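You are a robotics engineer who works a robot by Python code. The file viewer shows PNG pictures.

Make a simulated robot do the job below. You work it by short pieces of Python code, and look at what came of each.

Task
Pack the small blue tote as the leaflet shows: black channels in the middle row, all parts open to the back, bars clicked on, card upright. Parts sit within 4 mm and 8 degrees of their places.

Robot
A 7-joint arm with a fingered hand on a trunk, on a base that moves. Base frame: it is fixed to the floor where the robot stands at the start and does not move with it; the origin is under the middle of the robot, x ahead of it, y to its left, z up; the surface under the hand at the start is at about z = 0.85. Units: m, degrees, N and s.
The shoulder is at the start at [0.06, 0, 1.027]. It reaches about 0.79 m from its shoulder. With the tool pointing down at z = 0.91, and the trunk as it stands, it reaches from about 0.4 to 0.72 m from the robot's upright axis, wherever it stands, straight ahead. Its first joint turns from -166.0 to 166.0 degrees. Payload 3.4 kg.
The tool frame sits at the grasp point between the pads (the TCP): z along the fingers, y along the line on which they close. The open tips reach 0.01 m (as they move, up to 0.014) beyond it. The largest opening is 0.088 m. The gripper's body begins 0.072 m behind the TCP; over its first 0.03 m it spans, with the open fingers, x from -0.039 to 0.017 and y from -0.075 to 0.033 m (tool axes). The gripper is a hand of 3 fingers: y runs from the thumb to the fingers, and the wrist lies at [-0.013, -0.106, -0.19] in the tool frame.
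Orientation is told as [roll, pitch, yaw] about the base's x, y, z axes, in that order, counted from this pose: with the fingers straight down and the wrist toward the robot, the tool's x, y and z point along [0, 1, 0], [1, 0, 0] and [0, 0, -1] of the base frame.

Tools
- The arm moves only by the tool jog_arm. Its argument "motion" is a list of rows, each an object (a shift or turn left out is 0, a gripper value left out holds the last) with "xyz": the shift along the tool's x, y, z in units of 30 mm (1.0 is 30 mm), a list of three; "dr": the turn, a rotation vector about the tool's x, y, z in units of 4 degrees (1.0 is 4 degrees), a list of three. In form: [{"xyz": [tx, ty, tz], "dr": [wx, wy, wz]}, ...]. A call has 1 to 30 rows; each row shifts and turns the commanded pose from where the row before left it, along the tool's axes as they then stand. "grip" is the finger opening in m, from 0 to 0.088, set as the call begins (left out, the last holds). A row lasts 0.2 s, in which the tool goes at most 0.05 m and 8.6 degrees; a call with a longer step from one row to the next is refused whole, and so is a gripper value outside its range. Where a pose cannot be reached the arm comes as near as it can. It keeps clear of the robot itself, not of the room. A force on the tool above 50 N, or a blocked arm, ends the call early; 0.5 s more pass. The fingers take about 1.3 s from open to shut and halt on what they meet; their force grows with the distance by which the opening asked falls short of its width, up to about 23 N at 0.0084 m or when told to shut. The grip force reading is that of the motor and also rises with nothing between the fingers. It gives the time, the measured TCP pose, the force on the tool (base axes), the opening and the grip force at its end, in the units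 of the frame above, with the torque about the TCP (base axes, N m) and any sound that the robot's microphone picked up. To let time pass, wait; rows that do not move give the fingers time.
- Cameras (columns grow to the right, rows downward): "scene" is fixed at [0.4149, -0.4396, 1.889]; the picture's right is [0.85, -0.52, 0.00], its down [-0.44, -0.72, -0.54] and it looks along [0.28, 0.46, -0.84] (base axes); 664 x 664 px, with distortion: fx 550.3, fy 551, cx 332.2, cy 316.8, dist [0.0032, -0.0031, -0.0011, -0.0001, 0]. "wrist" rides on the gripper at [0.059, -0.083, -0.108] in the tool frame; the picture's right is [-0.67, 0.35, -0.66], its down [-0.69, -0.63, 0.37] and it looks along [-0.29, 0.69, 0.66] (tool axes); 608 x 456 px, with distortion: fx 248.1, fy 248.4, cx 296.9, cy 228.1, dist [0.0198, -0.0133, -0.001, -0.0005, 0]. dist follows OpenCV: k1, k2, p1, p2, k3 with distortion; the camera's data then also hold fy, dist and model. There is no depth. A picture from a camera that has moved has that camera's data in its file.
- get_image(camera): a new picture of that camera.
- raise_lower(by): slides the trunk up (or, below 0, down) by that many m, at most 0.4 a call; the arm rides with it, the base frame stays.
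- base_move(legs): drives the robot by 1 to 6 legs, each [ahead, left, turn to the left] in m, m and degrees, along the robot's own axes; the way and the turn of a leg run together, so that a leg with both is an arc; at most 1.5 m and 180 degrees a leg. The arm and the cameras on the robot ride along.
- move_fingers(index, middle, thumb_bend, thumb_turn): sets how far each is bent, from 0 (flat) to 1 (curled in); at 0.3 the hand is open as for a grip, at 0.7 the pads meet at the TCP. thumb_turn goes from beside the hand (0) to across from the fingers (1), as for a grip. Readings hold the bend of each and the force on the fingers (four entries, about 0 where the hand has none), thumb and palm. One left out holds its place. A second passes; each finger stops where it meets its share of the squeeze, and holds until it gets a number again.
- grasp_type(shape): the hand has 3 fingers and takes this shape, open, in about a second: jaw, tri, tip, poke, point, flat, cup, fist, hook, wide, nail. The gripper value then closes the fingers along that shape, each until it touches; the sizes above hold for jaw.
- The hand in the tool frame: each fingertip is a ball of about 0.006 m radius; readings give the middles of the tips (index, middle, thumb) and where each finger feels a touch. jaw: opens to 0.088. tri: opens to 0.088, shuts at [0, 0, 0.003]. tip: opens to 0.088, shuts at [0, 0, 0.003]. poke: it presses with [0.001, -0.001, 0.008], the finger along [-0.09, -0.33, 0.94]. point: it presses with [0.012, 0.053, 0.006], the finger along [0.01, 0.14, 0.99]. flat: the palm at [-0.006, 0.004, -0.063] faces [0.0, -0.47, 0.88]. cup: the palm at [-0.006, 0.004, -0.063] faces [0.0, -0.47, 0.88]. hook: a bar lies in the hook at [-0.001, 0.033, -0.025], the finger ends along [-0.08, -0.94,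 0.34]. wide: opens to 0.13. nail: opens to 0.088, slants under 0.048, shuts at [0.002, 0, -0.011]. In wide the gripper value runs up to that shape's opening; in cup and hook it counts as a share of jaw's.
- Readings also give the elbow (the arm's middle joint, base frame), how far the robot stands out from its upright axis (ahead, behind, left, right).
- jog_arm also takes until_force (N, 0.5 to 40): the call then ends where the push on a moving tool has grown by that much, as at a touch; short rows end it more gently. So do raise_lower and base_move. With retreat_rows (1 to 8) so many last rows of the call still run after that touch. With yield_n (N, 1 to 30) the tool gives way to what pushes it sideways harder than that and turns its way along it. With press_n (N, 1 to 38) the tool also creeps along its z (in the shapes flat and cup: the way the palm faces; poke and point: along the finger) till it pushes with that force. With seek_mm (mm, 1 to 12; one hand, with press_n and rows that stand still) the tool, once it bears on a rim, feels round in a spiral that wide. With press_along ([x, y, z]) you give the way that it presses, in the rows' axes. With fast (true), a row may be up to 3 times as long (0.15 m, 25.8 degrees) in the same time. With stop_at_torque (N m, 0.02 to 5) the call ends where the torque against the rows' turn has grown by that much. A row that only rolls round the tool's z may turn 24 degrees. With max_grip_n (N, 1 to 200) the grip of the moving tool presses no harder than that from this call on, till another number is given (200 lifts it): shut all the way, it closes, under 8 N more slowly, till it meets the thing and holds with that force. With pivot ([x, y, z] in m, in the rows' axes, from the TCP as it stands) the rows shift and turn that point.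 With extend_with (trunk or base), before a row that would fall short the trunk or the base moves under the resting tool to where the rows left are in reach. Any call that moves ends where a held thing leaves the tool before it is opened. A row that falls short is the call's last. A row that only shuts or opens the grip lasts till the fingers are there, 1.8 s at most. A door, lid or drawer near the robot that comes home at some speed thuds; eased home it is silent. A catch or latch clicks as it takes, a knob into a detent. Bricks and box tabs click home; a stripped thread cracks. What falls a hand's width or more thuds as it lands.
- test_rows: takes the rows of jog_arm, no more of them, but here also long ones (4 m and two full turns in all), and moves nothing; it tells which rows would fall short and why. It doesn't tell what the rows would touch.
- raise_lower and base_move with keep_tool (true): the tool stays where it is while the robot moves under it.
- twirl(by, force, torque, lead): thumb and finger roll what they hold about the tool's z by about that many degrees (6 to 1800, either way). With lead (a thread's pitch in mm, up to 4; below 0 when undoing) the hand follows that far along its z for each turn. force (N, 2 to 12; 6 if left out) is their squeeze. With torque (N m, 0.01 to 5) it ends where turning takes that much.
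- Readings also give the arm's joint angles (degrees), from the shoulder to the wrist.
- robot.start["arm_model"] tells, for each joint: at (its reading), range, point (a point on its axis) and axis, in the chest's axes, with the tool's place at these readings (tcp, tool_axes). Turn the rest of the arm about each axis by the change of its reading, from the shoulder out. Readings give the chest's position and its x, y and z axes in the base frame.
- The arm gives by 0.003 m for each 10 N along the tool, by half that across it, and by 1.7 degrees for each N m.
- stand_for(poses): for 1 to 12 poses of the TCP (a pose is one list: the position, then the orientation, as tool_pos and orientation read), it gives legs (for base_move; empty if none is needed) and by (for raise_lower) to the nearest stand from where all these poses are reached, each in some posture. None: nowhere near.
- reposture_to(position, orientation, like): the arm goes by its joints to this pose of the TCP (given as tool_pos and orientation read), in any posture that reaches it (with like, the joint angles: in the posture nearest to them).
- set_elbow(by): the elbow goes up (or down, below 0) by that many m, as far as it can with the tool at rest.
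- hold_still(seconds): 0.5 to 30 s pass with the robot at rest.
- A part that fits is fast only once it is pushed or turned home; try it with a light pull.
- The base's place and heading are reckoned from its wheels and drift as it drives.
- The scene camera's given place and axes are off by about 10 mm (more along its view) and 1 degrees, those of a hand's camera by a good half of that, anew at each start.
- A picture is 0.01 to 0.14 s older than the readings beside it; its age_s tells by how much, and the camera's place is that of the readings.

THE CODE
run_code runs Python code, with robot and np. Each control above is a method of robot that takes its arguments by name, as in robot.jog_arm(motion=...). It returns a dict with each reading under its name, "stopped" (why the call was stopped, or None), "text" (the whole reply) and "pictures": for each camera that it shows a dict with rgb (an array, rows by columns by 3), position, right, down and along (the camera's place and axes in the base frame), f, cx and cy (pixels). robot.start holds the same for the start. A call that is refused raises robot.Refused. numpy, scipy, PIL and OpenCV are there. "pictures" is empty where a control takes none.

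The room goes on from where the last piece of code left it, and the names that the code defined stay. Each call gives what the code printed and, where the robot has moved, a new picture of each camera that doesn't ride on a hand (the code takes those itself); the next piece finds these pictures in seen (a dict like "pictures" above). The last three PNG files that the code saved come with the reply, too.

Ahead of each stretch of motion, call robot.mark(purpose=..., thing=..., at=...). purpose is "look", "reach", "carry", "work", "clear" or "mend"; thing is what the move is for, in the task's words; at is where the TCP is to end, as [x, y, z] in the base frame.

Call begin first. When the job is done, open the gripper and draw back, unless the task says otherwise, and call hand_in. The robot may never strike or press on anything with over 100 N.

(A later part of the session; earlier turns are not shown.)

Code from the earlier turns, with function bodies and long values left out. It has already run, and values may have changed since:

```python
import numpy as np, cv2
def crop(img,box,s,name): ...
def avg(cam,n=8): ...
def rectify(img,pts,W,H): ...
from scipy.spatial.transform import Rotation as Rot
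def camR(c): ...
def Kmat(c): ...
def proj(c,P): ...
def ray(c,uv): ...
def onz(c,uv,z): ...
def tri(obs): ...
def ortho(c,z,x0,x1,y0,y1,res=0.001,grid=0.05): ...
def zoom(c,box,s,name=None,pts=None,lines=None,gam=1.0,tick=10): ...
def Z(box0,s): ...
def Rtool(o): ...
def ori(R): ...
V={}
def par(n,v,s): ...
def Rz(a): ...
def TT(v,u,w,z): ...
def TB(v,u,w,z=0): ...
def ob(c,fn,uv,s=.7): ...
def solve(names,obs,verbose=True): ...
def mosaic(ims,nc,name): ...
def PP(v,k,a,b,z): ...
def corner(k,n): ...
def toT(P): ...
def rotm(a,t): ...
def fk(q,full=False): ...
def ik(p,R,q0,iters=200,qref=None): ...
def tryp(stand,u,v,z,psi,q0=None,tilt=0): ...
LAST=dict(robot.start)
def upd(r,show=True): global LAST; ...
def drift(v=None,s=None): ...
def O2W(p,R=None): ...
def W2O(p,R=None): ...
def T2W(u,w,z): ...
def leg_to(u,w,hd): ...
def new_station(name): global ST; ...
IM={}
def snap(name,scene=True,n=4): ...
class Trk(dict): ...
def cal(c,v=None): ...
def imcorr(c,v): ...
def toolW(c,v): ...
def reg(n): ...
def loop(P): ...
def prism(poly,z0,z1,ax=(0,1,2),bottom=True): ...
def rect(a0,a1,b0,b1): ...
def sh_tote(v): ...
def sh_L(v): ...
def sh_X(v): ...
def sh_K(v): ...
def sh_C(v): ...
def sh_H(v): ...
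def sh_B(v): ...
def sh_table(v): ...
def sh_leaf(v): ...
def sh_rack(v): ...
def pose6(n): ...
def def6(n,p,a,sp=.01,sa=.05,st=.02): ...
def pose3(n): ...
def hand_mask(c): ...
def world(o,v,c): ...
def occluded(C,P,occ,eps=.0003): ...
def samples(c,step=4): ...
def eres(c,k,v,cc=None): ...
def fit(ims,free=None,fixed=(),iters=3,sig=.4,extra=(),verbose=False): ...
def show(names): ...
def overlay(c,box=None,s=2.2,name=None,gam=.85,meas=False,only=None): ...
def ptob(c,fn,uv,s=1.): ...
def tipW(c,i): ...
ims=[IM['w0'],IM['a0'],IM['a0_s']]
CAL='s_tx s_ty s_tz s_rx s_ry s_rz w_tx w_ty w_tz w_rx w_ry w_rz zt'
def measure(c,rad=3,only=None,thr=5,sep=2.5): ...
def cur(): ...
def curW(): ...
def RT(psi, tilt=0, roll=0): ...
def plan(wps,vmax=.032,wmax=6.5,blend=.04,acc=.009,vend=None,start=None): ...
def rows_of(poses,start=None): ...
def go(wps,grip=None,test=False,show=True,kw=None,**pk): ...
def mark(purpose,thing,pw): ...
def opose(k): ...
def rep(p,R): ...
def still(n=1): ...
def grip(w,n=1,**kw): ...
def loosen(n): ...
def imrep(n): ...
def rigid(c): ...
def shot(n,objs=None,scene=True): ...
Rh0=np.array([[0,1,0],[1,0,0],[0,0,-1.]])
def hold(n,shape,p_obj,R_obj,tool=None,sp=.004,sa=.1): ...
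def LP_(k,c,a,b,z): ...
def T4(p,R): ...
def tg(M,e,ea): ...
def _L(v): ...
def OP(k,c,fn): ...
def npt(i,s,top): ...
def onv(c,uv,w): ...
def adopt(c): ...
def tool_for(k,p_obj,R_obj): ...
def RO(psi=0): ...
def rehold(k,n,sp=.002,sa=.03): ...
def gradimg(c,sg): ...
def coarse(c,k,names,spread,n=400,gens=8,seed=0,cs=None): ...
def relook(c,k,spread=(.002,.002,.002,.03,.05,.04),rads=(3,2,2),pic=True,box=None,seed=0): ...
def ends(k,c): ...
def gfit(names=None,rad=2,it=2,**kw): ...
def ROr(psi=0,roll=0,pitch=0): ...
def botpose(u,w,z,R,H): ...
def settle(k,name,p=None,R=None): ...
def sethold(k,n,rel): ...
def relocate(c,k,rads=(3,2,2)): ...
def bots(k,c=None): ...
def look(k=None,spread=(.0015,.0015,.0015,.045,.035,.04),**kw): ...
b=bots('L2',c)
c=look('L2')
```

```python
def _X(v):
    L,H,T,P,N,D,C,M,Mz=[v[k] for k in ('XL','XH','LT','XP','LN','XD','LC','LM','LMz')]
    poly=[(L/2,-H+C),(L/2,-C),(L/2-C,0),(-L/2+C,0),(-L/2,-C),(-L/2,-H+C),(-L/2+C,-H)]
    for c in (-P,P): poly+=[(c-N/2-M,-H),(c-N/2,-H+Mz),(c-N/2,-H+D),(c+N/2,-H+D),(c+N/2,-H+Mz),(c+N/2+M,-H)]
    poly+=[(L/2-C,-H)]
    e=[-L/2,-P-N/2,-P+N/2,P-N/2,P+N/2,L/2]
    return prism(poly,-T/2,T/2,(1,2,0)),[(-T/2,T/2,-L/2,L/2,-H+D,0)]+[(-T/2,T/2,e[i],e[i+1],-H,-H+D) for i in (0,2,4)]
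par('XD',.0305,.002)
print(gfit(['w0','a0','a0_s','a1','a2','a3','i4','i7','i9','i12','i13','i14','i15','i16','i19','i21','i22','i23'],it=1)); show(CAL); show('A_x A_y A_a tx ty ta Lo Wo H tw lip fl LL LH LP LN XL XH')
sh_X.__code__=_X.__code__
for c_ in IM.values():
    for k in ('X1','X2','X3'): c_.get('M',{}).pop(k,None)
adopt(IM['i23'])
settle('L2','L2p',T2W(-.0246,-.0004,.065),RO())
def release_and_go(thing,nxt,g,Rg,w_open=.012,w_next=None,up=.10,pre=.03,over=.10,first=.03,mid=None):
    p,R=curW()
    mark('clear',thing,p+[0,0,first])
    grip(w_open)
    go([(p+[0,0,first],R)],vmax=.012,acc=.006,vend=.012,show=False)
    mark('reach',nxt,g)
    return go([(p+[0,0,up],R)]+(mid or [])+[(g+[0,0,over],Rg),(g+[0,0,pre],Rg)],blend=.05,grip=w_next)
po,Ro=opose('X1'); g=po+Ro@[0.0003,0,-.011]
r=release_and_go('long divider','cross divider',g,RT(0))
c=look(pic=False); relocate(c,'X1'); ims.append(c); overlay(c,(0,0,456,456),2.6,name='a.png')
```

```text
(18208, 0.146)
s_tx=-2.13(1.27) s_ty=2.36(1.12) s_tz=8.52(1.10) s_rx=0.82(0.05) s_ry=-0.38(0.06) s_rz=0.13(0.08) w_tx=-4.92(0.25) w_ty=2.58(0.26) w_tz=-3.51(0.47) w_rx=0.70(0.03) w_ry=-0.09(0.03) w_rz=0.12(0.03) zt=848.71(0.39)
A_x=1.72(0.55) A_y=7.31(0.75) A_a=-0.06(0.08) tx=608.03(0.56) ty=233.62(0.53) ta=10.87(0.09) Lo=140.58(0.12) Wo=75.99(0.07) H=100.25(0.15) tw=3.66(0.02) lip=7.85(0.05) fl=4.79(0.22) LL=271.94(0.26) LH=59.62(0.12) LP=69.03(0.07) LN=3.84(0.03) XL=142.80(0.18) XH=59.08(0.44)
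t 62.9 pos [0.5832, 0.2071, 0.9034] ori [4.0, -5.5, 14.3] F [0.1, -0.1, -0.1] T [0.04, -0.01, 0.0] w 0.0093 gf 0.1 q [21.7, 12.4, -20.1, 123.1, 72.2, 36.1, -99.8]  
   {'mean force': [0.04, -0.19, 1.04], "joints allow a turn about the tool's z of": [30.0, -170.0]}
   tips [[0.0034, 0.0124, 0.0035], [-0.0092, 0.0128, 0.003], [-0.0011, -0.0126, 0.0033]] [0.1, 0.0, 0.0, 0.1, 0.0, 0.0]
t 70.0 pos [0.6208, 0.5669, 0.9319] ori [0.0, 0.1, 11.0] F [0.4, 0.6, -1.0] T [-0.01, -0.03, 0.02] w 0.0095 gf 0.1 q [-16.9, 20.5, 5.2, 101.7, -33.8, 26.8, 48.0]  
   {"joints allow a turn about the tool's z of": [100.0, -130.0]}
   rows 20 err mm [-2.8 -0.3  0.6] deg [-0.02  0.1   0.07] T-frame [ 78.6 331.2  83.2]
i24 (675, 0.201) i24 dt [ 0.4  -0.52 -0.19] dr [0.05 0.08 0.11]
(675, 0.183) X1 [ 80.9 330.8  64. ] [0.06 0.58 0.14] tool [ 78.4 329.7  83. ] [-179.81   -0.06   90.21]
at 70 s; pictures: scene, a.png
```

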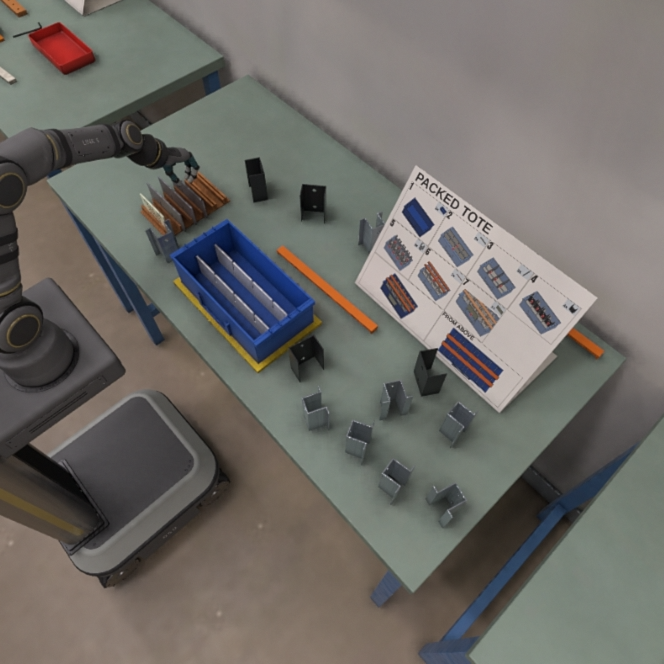

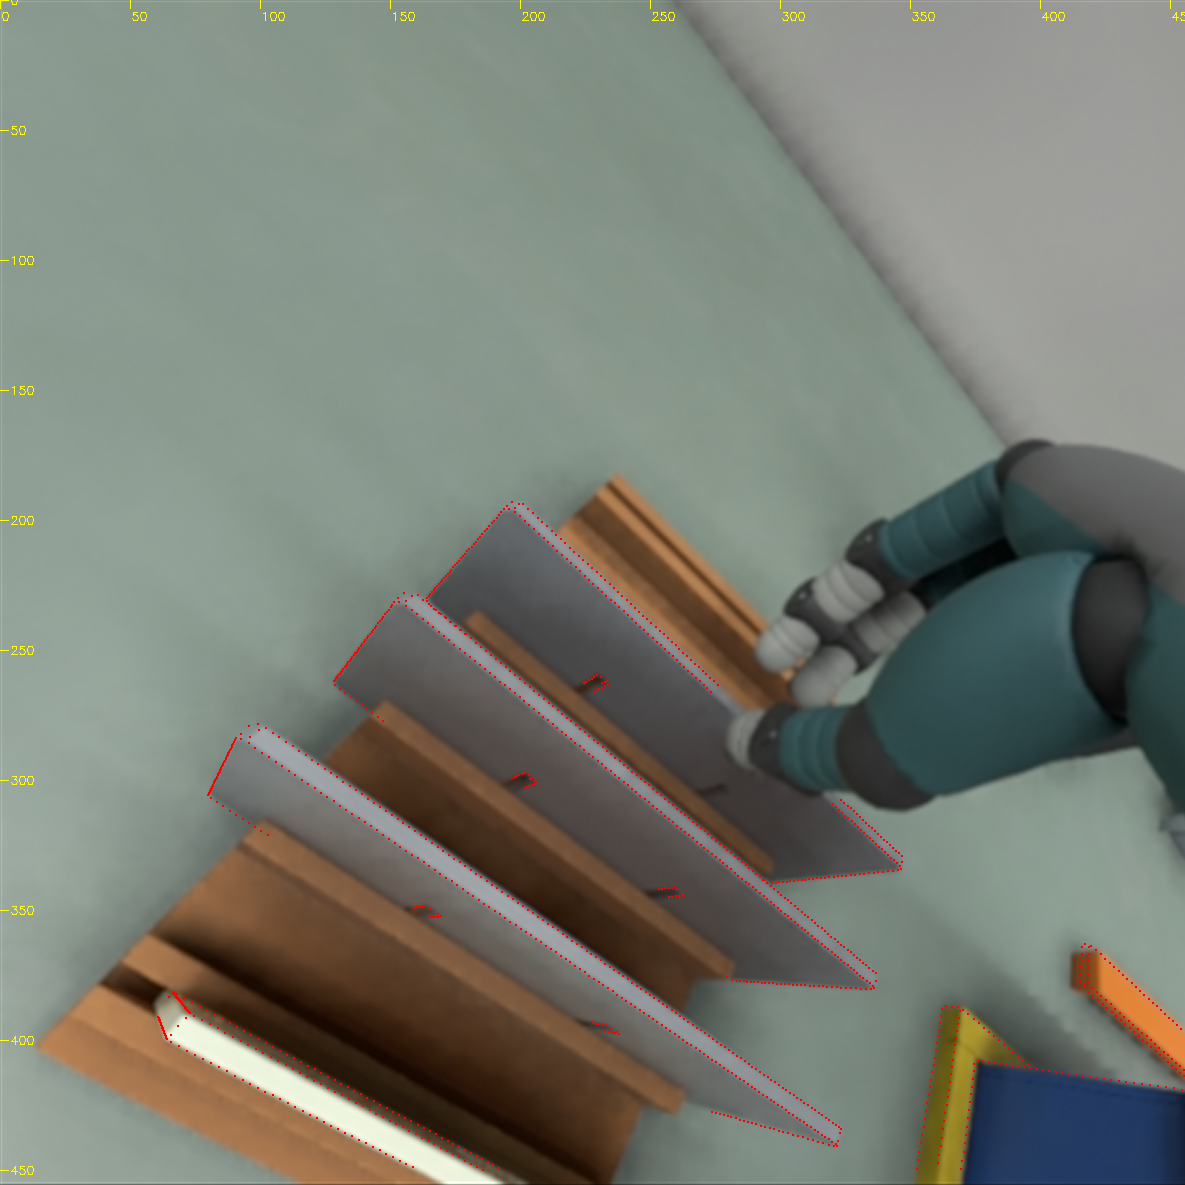

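```python
def relof(p,ang): return np.array(p)/1000,Rh0@Rot.from_euler('xyz',ang,degrees=True).as_matrix()
HX=relof([0,2.8,-10.6],[0,4.8,-1.5])
def pick_X(k,vv):
    po,Ro=opose(k); g=po+Ro@[0.0003,0,-.011]
    go([(g,RT(0))],vmax=.012,acc=.005)
    grip(0,max_grip_n=12)
    sethold(k,'h'+k,HX)
    p,R=curW(); pa,Ra=tool_for(k,*botpose(0,vv,.108,RO(-90),V['XH']))
    mark('carry','cross divider',pa-[0,0,.103])
    go([(p+[0,0,.04],R)],vmax=.012,acc=.005,vend=.012,show=False)
    wp=[(p+[0,0,.135],RT(-8)),(pa+[0,0,.03],Ra),(pa,Ra)]
    go(wp,blend=.05,acc=.007,test=True)
    return wp
wp=pick_X('X1',-.0004)
```

```text
t 71.3 pos [0.6244, 0.5682, 0.8999] ori [0.0, 0.2, 11.0] F [0.3, 0.6, -0.5] T [-0.01, -0.01, -0.01] w 0.0095 gf 0.0 q [-19.4, 24.6, 2.1, 102.2, -37.5, 22.6, 52.7]  
   {"joints allow a turn about the tool's z of": [100.0, -130.0]}
   rows 5 err mm [ 1.1  1.2 -1.9] deg [-0.04  0.2   0.07] T-frame [ 82.4 331.8  51.2]
t 72.3 pos [0.624, 0.5673, 0.9005] ori [-0.1, 0.2, 11.0] F [-2.6, -1.0, 0.6] T [0.0, -0.02, 0.02] w 0.0 gf 12.0 q [-19.4, 24.5, 2.1, 102.3, -37.6, 22.6, 52.8]  
   {'mean force': [-1.0, -0.14, 0.14], 'touch': [[0.0047, 0.0011, 0.0028], [-0.009, 0.001, 0.0008], [-0.0004, -0.0026, 0.0028]], "joints allow a turn about the tool's z of": [100.0, -130.0]}
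   tips [[0.0054, 0.0059, 0.0027], [-0.0092, 0.0051, 0.0036], [-0.0001, -0.0057, 0.0025]] [5.2, 2.1, 0.0, 0.0, 10.0, 0.0]
21 every row is in reach
fingertips at the last pose, as now bent (base frame): [[0.611, 0.224, 1.004], [0.597, 0.22, 1.004], [0.604, 0.233, 1.004]]
at 74 s; pictures: scene
```

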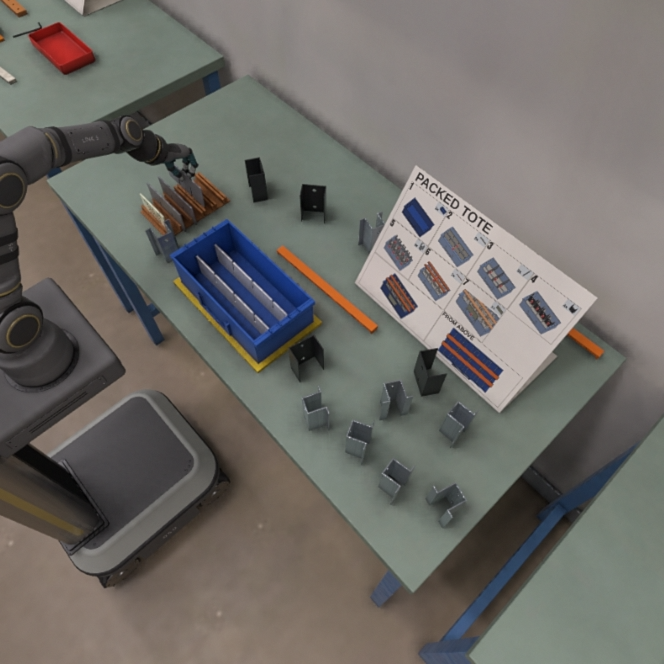

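```python
r=go(wp,blend=.05,acc=.007)
c=look('X1',extra_free=('L1p','L2p')); ims.append(c)
for k in ('L1','L2'): print(k,*rep(*opose(k)))
```

```text
t 78.3 pos [0.6051, 0.229, 1.007] ori [0.0, -4.9, -77.8] F [-0.2, -0.9, -0.8] T [0.0, -0.03, -0.01] w 0.0 gf 12.0 q [-6.5, 12.6, -15.2, 100.4, -42.1, 66.8, 98.5]  
   {'touch': [[0.004, 0.0008, 0.0036], [-0.0089, 0.0028, 0.0023], [-0.0009, -0.0017, 0.0029]], "joints allow a turn about the tool's z of": [80.0, -60.0]}
   rows 21 err mm [-0.9  0.7  2. ] deg [-0.07 -0.14 -0.23] T-frame [ -0.8   2.4 158.3]
i25 (1203, 0.201) i25 dt [ 1.28  0.74 -0.31] dr [-0.03 -0.01 -0.09]
   X1 [  0.4   1.  170.2] [  0.1   -1.21 -87.73] in hand [ -0.6   2.7 -12.7] sd [0.1 0.2 0.2]
   inliers 0.75
   bottom ends [[71.9, 2.6, 111.2], [-70.8, -3.1, 111.0]] top ends [[71.8, 3.8, 170.3], [-70.9, -1.8, 170.1]]
   in-hand angles [0.25 3.73 1.17] [7.7, 3.7, 0.0, 0.0, 11.3, 0.0]
L1 [27.6  2.6 63.2] [ 0.24  0.26 -0.01]
L2 [-24.4  -0.4  64.7] [ 0.48  0.07 -0.21]
at 78 s; pictures: scene, a.png
```

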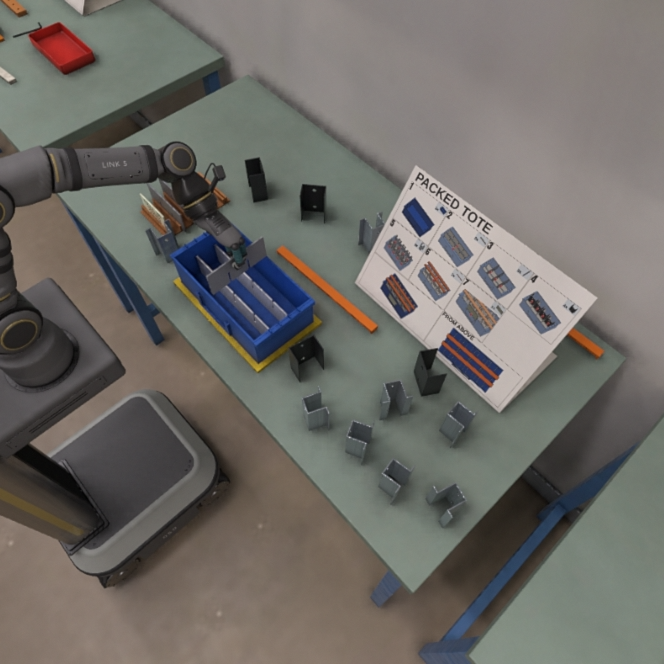

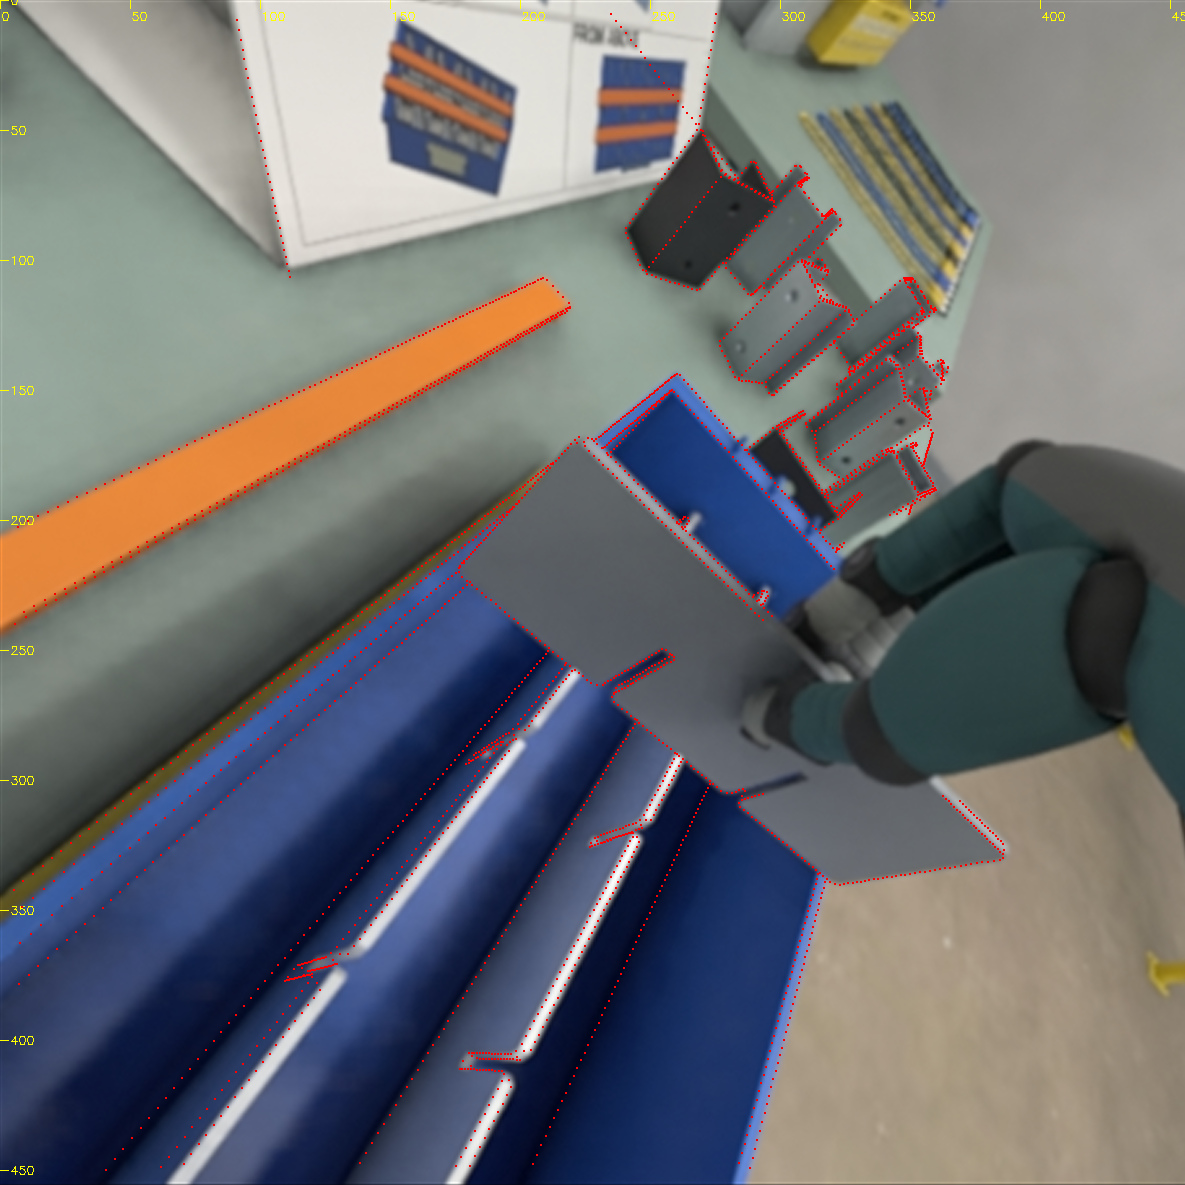

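```python
def resetp(n,u,w,z,psi=0,sp=.0005,sa=.004,st=.01): def6(n,T2W(u,w,z),V['ta']+np.radians(psi),sp,sa,st)
resetp('L1p',.0245,-.0004,.065); resetp('L2p',-.0245,-.0004,.065)
for a in 'xyz': V['i25.'+a]=0
c=IM['i25']
for rad in (3,2,1.5):
    measure(c,rad); fit([c,IM['i25_s']],free=lambda m:m.startswith('i25.') or m.startswith('hi25_'))
imrep('i25')
G=['w0','a0','a0_s','a1','a2','a3','i4','i7','i9','i12','i13','i14','i15','i16','i19','i21','i22','i23','i24','i25']
print(gfit(G,it=2)); show(CAL); show('A_x A_y A_a tx ty ta Lo Wo H tw lip fl LL LH LP LN XL XH XP XD'); imrep('i25')
for k in ('L1','L2'): print(k,*rep(*opose(k)))
adopt(c); ends('X1',c)
overlay(c,(100,150,400,456),4,name='a.png')
```

```text
i25 dt [ 0.93  0.72 -0.41] dr [-0.04 -0.03 -0.05]
(20214, 0.141)
s_tx=-2.21(1.17) s_ty=2.00(1.04) s_tz=8.62(1.02) s_rx=0.84(0.05) s_ry=-0.36(0.06) s_rz=0.10(0.06) w_tx=-5.11(0.21) w_ty=2.61(0.21) w_tz=-4.01(0.29) w_rx=0.71(0.03) w_ry=-0.08(0.03) w_rz=0.12(0.03) zt=848.83(0.29)
A_x=1.98(0.36) A_y=7.53(0.63) A_a=-0.09(0.07) tx=607.61(0.30) ty=233.74(0.31) ta=10.86(0.07) Lo=140.53(0.10) Wo=75.94(0.06) H=100.34(0.14) tw=3.65(0.02) lip=7.85(0.05) fl=4.92(0.21) LL=272.18(0.23) LH=59.71(0.11) LP=69.09(0.06) LN=3.86(0.03) XL=143.04(0.15) XH=59.89(0.28) XP=24.53(0.08) XD=30.81(0.46)
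i25 dt [ 0.51  0.28 -0.3 ] dr [-0.05  0.01 -0.08]
L1 [25.  -0.6 65.3] [0.02 0.26 0.01]
L2 [-24.3  -0.5  64.9] [ 0.25  0.13 -0.1 ]
   bottom ends [[71.8, 2.3, 110.5], [-71.1, -3.4, 110.8]] top ends [[71.9, 3.9, 170.4], [-71.1, -1.8, 170.7]]
at 78 s; pictures: a.png
```

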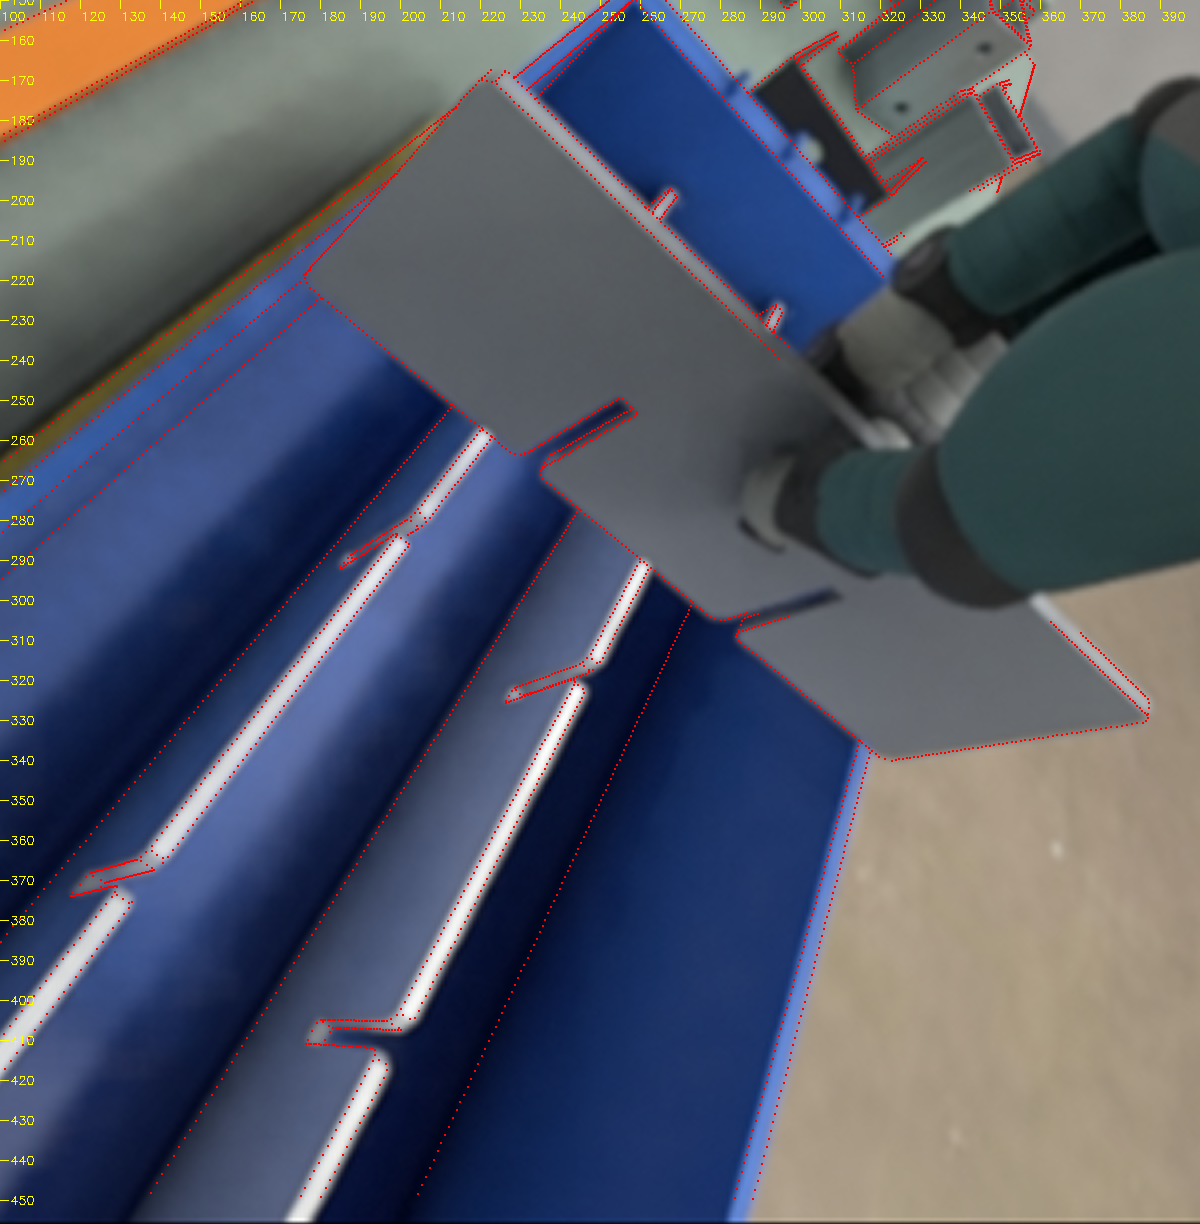

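```python
def stepX(k,vv,z,du=0,force=None,vmax=.004,pic=True):
    r=go([tool_for(k,*botpose(du,vv,z,RO(-90),V['XH']))],vmax=vmax,wmax=.6,acc=.002,kw=dict(until_force=force) if force else None)
    c=look(k,pic=pic,box=(100,130,420,456)); ims.append(c)
    return r,bots(k,c)
r,b=stepX('X1',-.0005,.1025,vmax=.003)
if abs(b[:,0].mean())<.0009:
    r,b=stepX('X1',-.0005,.068,force=3.5,vmax=.0045)
```

```text
t 79.8 pos [0.6046, 0.2273, 0.9991] ori [-0.1, -3.4, -80.1] F [-0.1, 0.1, 0.4] T [-0.01, -0.02, 0.02] w 0.0 gf 11.5 q [-5.9, 13.6, -15.4, 99.8, -40.1, 67.1, 99.0]  
   {'touch': [[0.004, 0.0013, 0.0032], [-0.0083, 0.002, 0.0017], [-0.0011, -0.0009, 0.0031]], "joints allow a turn about the tool's z of": [80.0, -60.0]}
   rows 6 err mm [-1.4 -0.5  1.2] deg [-0.05  0.1   0.14] T-frame [ -1.1   0.6 150.3]
i26 (1357, 0.158) i26 dt [0.3  0.11 0.04] dr [ 0.01  0.02 -0.02]
   X1 [ -0.9   0.1 164.2] [ -0.07  -0.16 -89.79] in hand [ -0.1   1.9 -13.5] sd [0.1 0.2 0.2]
   inliers 0.85
   bottom ends [[70.6, 0.2, 104.2], [-72.5, -0.3, 104.4]] top ends [[70.7, 0.4, 164.1], [-72.4, -0.1, 164.3]]
   in-hand angles [0.03 3.26 1.24] [7.6, 3.8, 0.1, 0.0, 11.3, 0.1]
at 80 s; pictures: scene, a.png
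```

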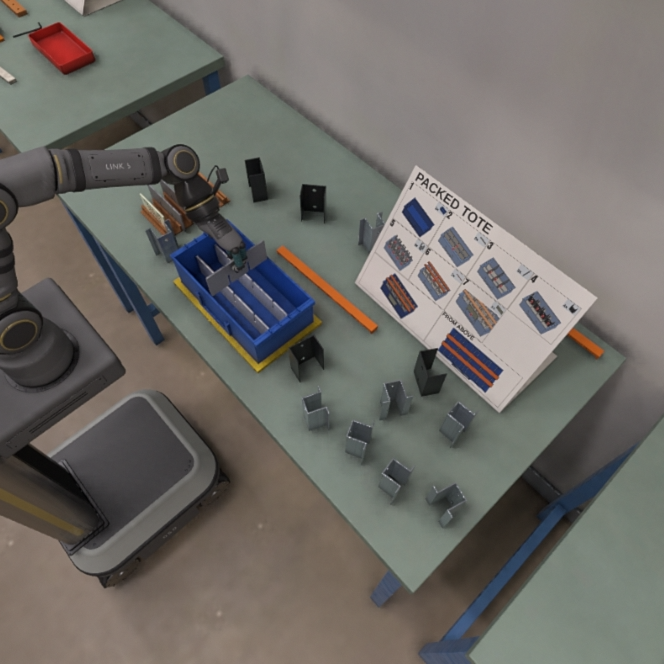

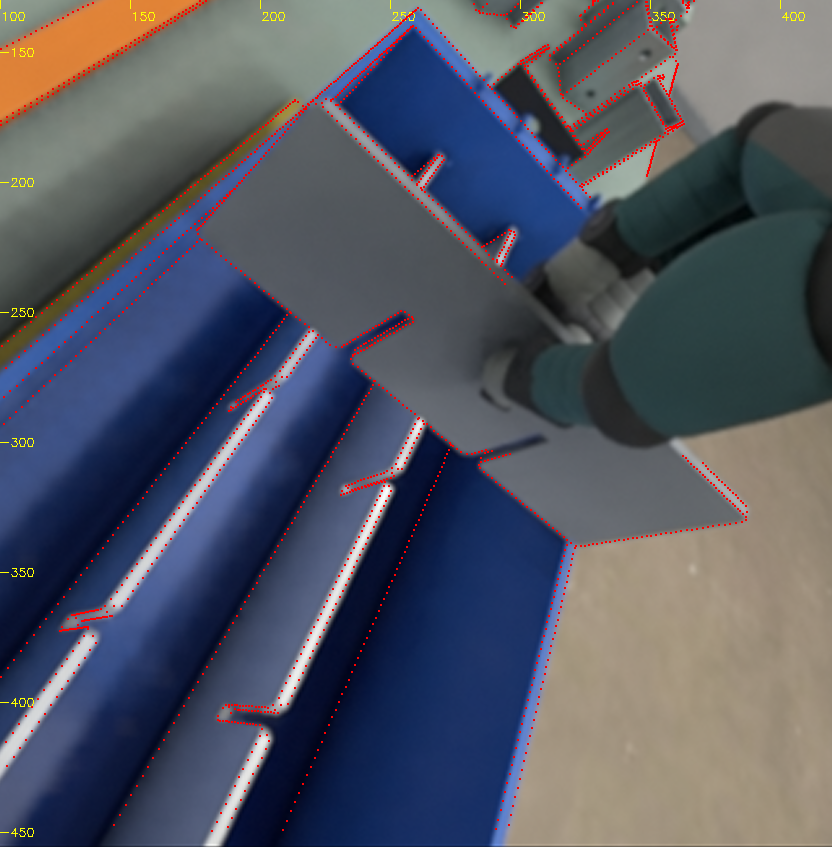

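```python
def stepX(k,vv,z,du=0,force=None,vmax=.004,pic=True,first=None):
    wp=[tool_for(k,*botpose(du,vv,zz,RO(-90),V['XH'])) for zz in ([first] if first else [])+[z]]
    r=go(wp,vmax=vmax,wmax=.6,acc=.0015,blend=.001,kw=dict(until_force=force) if force else None)
    c=look(k,pic=pic,box=(100,130,420,456)); ims.append(c)
    return r,bots(k,c)
r,b=stepX('X1',-.0005,.040,force=3.5,vmax=.0045,first=.1025)
```

```text
t 81.6 pos [0.6056, 0.2261, 0.9861] ori [0.0, -3.4, -80.1] F [-1.4, -0.9, 1.2] T [-0.01, -0.01, -0.03] w 0.0 gf 12.3 q [-5.8, 14.7, -15.6, 101.0, -40.4, 65.2, 100.3] STOP stopped in row 7: the force on the tool changed by as much as was asked; the commanded pose now lies on the row's line, as far along as the tool got
   {'touch': [[0.0036, 0.0014, 0.0028], [-0.0083, 0.0003, 0.0021], [-0.0023, -0.0026, 0.0024]], "joints allow a turn about the tool's z of": [80.0, -60.0], 'stopped in row 7': "the force on the tool changed by as much as was asked; the commanded pose now lies on the row's line, as far along as the tool got"}
   rows 18 err mm [-0.2 -1.4 50.9] deg [-0.15  0.01  0.19] T-frame [ -0.3  -0.8 137.3]
i27 (1352, 0.225) i27 dt [-0.48  0.3  -0.44] dr [-0.   -0.07  0.09]
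   X1 [ -2.3  -0.7 150.6] [  2.94  -1.64 -89.07] in hand [ -0.9   1.3 -13. ] sd [0.1 0.3 0.3]
   inliers 0.27
score 0.621
i27 (1395, 0.183) X1 [ -3.9  -0.7 151.2] [  5.27  -1.25 -88.54] in hand [ -2.6   1.3 -13.6]
i27 dt [-0.47  0.28 -0.46] dr [-0.   -0.06  0.09]
   bottom ends [[72.8, 0.1, 98.1], [-69.6, -3.8, 85.0]] top ends [[67.3, 1.2, 157.8], [-75.1, -2.7, 144.6]]
   in-hand angles [5.35 2.18 2.39] [7.7, 3.3, 0.0, 0.1, 10.8, 0.0]
at 82 s; pictures: scene, a.png
```

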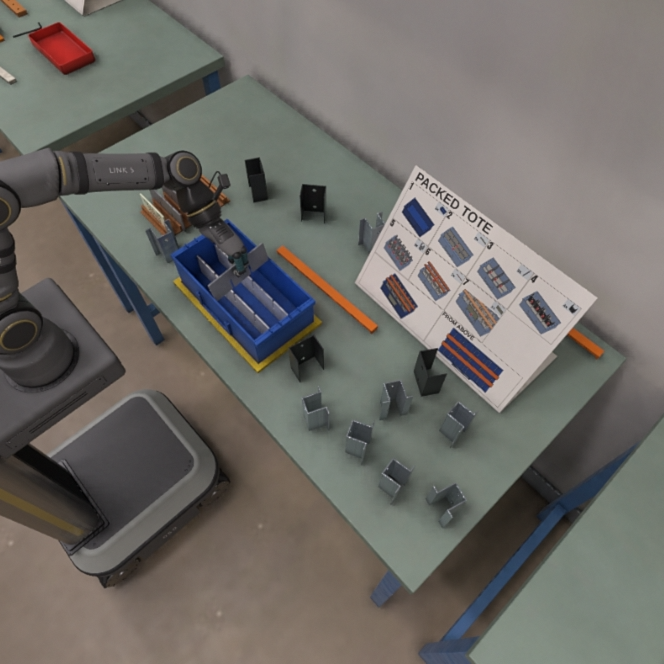

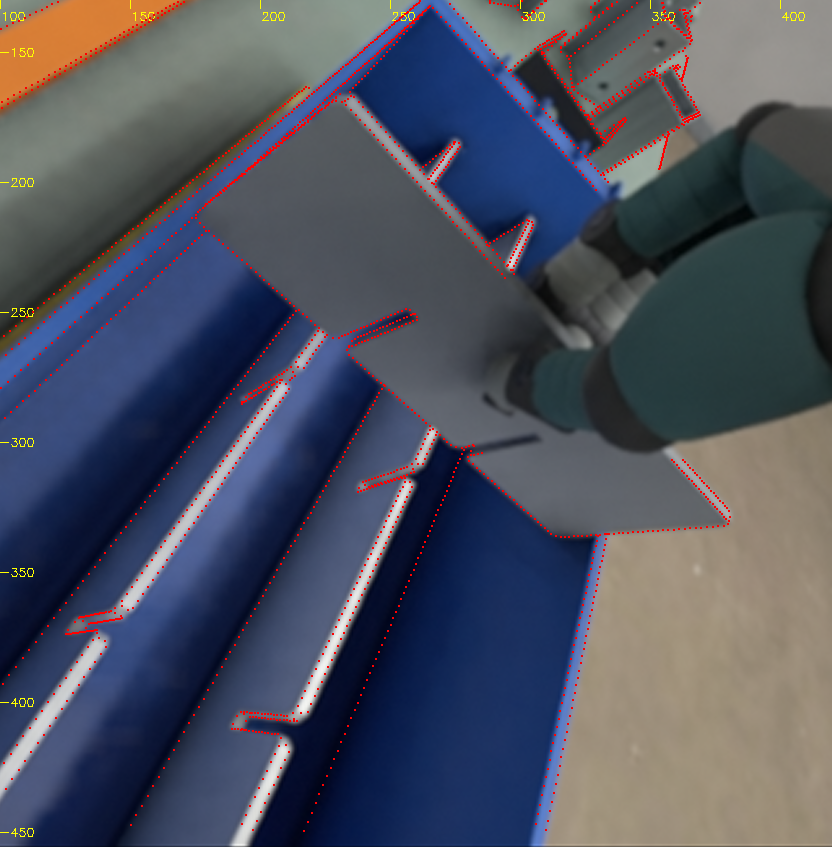

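```python
mosaic([f(IM[n]) for n in ('i26','i27') for f in (lambda c:zoom(cal(c),(160,155,250,240),8,gam=.75),lambda c:overlay(c,(160,155,250,240),8,gam=.75))],2,'a.png')
mosaic([overlay(IM[n+'_s'],(195,225,285,310),8,gam=.75) for n in ('i26','i27')],2,'b.png')
mosaic([f(IM[n]) for n in ('i26','i27') for f in (lambda c:zoom(cal(c),(300,290,390,360),8,gam=.75),lambda c:overlay(c,(300,290,390,360),8,gam=.75))],2,'c.png')
```

```text
at 82 s; pictures: a.png, b.png, c.png
```

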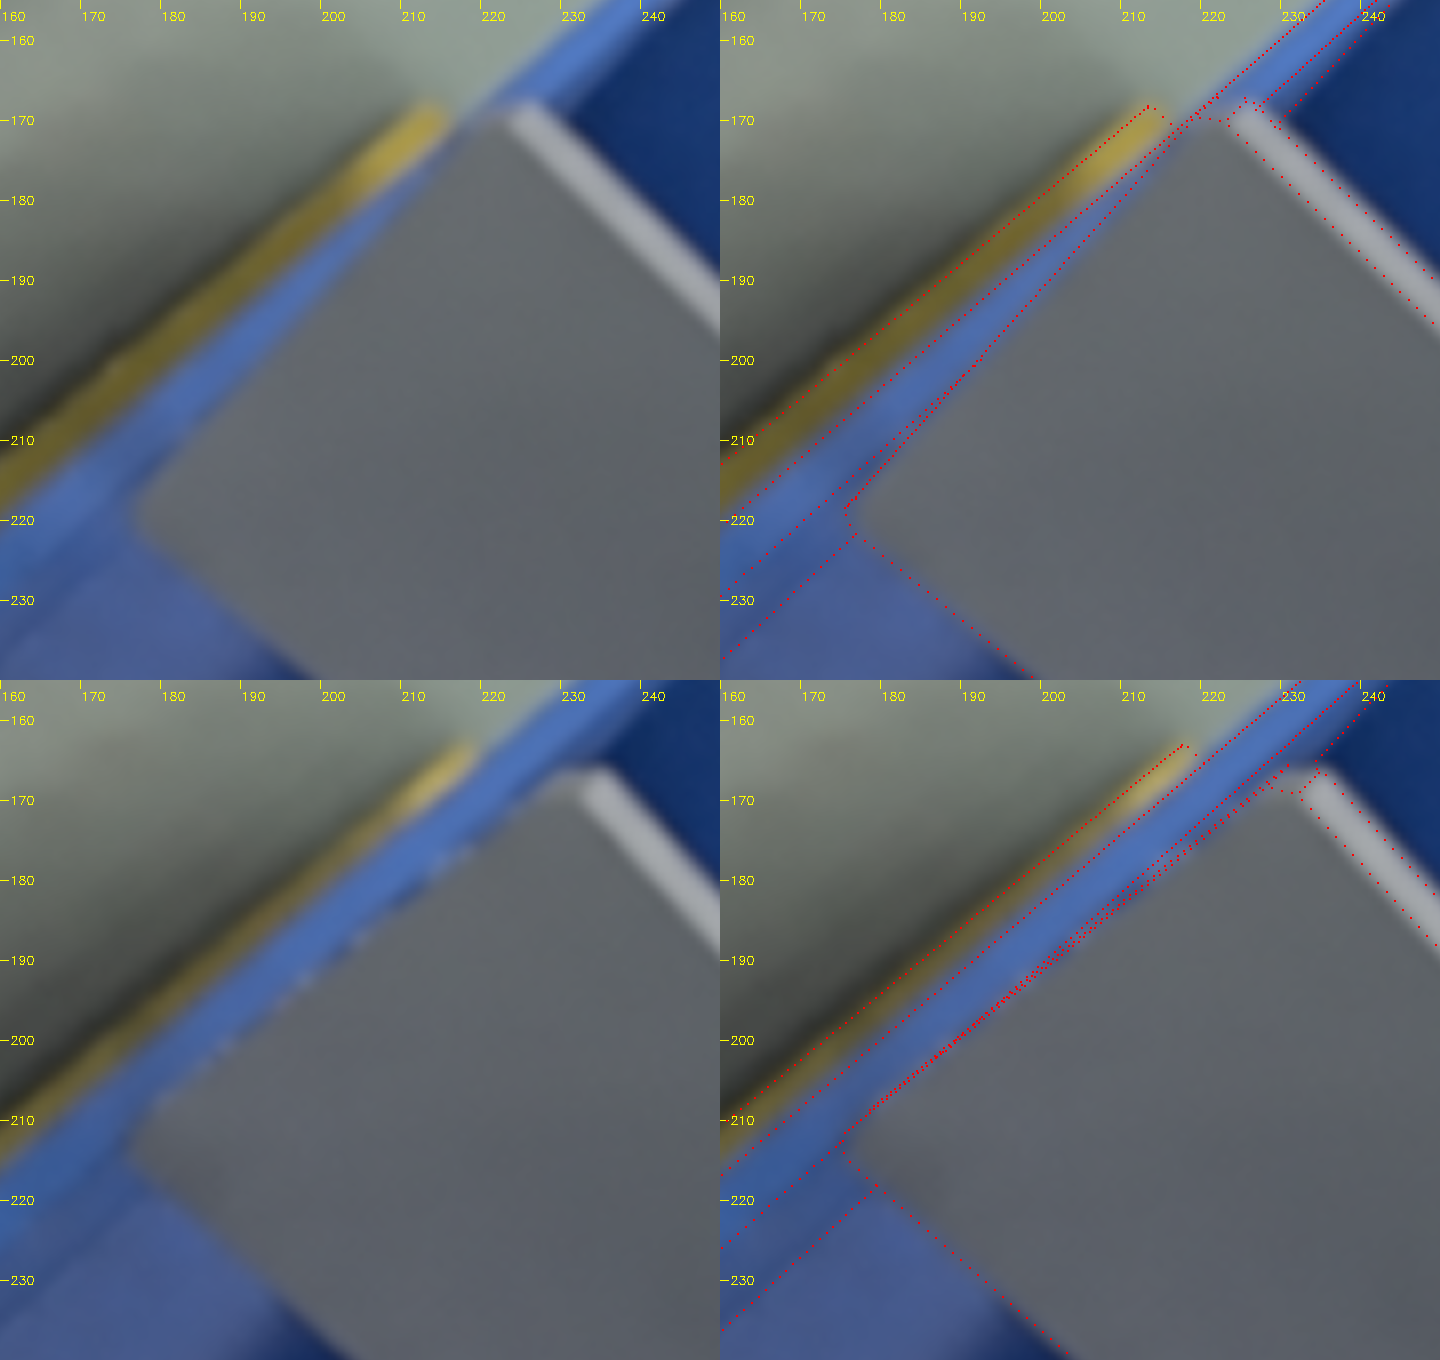

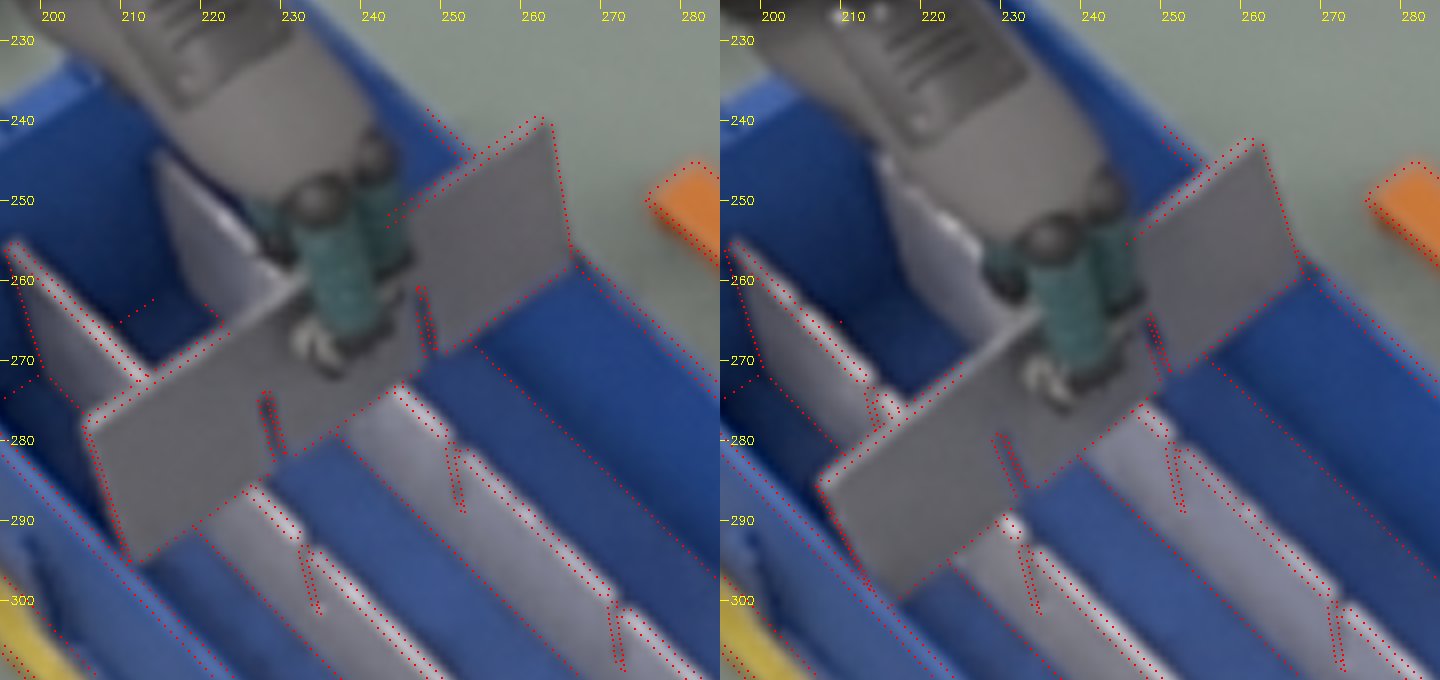

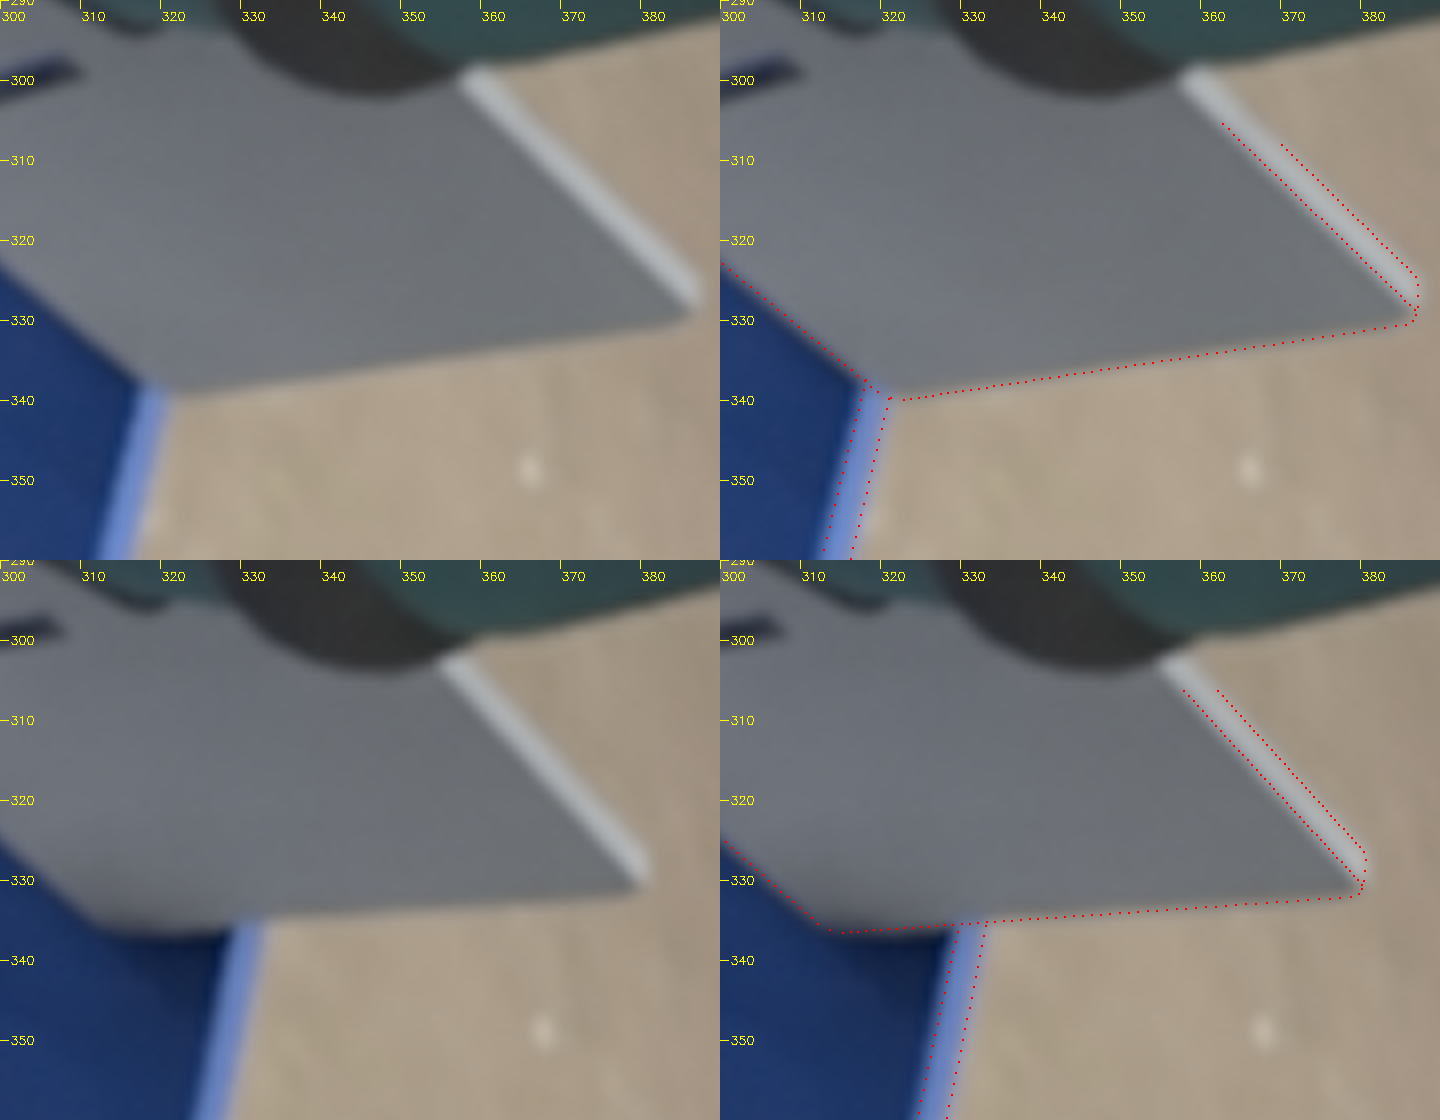

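```python
c=IM['i27']; LAST['tool_pos']=list(c['rd']['tool_pos']); LAST['orientation']=list(c['rd']['orientation'])
p,R=curW(); bk=RO()@[1,0,0]
r=go([(p-bk*.0025,R)],vmax=.001,acc=.001)
sethold('X1','tmp',IM['i26']['objs']['X1'][1].rel(V))
c=look('X1',box=(100,130,420,456)); ims.append(c)
```

```text
t 82.5 pos [0.6051, 0.2261, 0.9862] ori [0.1, -3.3, -80.0] F [1.0, 0.1, -0.9] T [0.0, -0.03, 0.03] w 0.0001 gf 12.5 q [-5.8, 14.4, -15.6, 101.4, -40.5, 65.0, 100.4]  
   {'touch': [[0.0042, 0.0014, 0.0029], [-0.0091, 0.0004, 0.0029], [-0.0011, -0.0022, 0.0034]], "joints allow a turn about the tool's z of": [80.0, -60.0]}
   rows 4 err mm [ 2.6  0.4 -0.7] deg [ 0.13 -0.08  0.08] T-frame [ -0.8  -0.7 137.4]
i28 (1402, 0.193) i28 dt [-0.89  0.19  0.07] dr [-0.04 -0.03  0.08]
   X1 [ -3.4  -0.3 150.6] [  3.77  -1.96 -88.02] in hand [ -1.5   0.9 -13.3] sd [0.1 0.3 0.3]
   inliers 0.67
   bottom ends [[71.9, 0.4, 95.6], [-70.7, -4.8, 86.2]] top ends [[67.9, 2.4, 155.3], [-74.7, -2.9, 145.9]]
   in-hand angles [3.84 1.43 2.83] [7.3, 3.5, 0.1, 0.0, 10.7, 0.0]
at 83 s; pictures: scene, a.png
```

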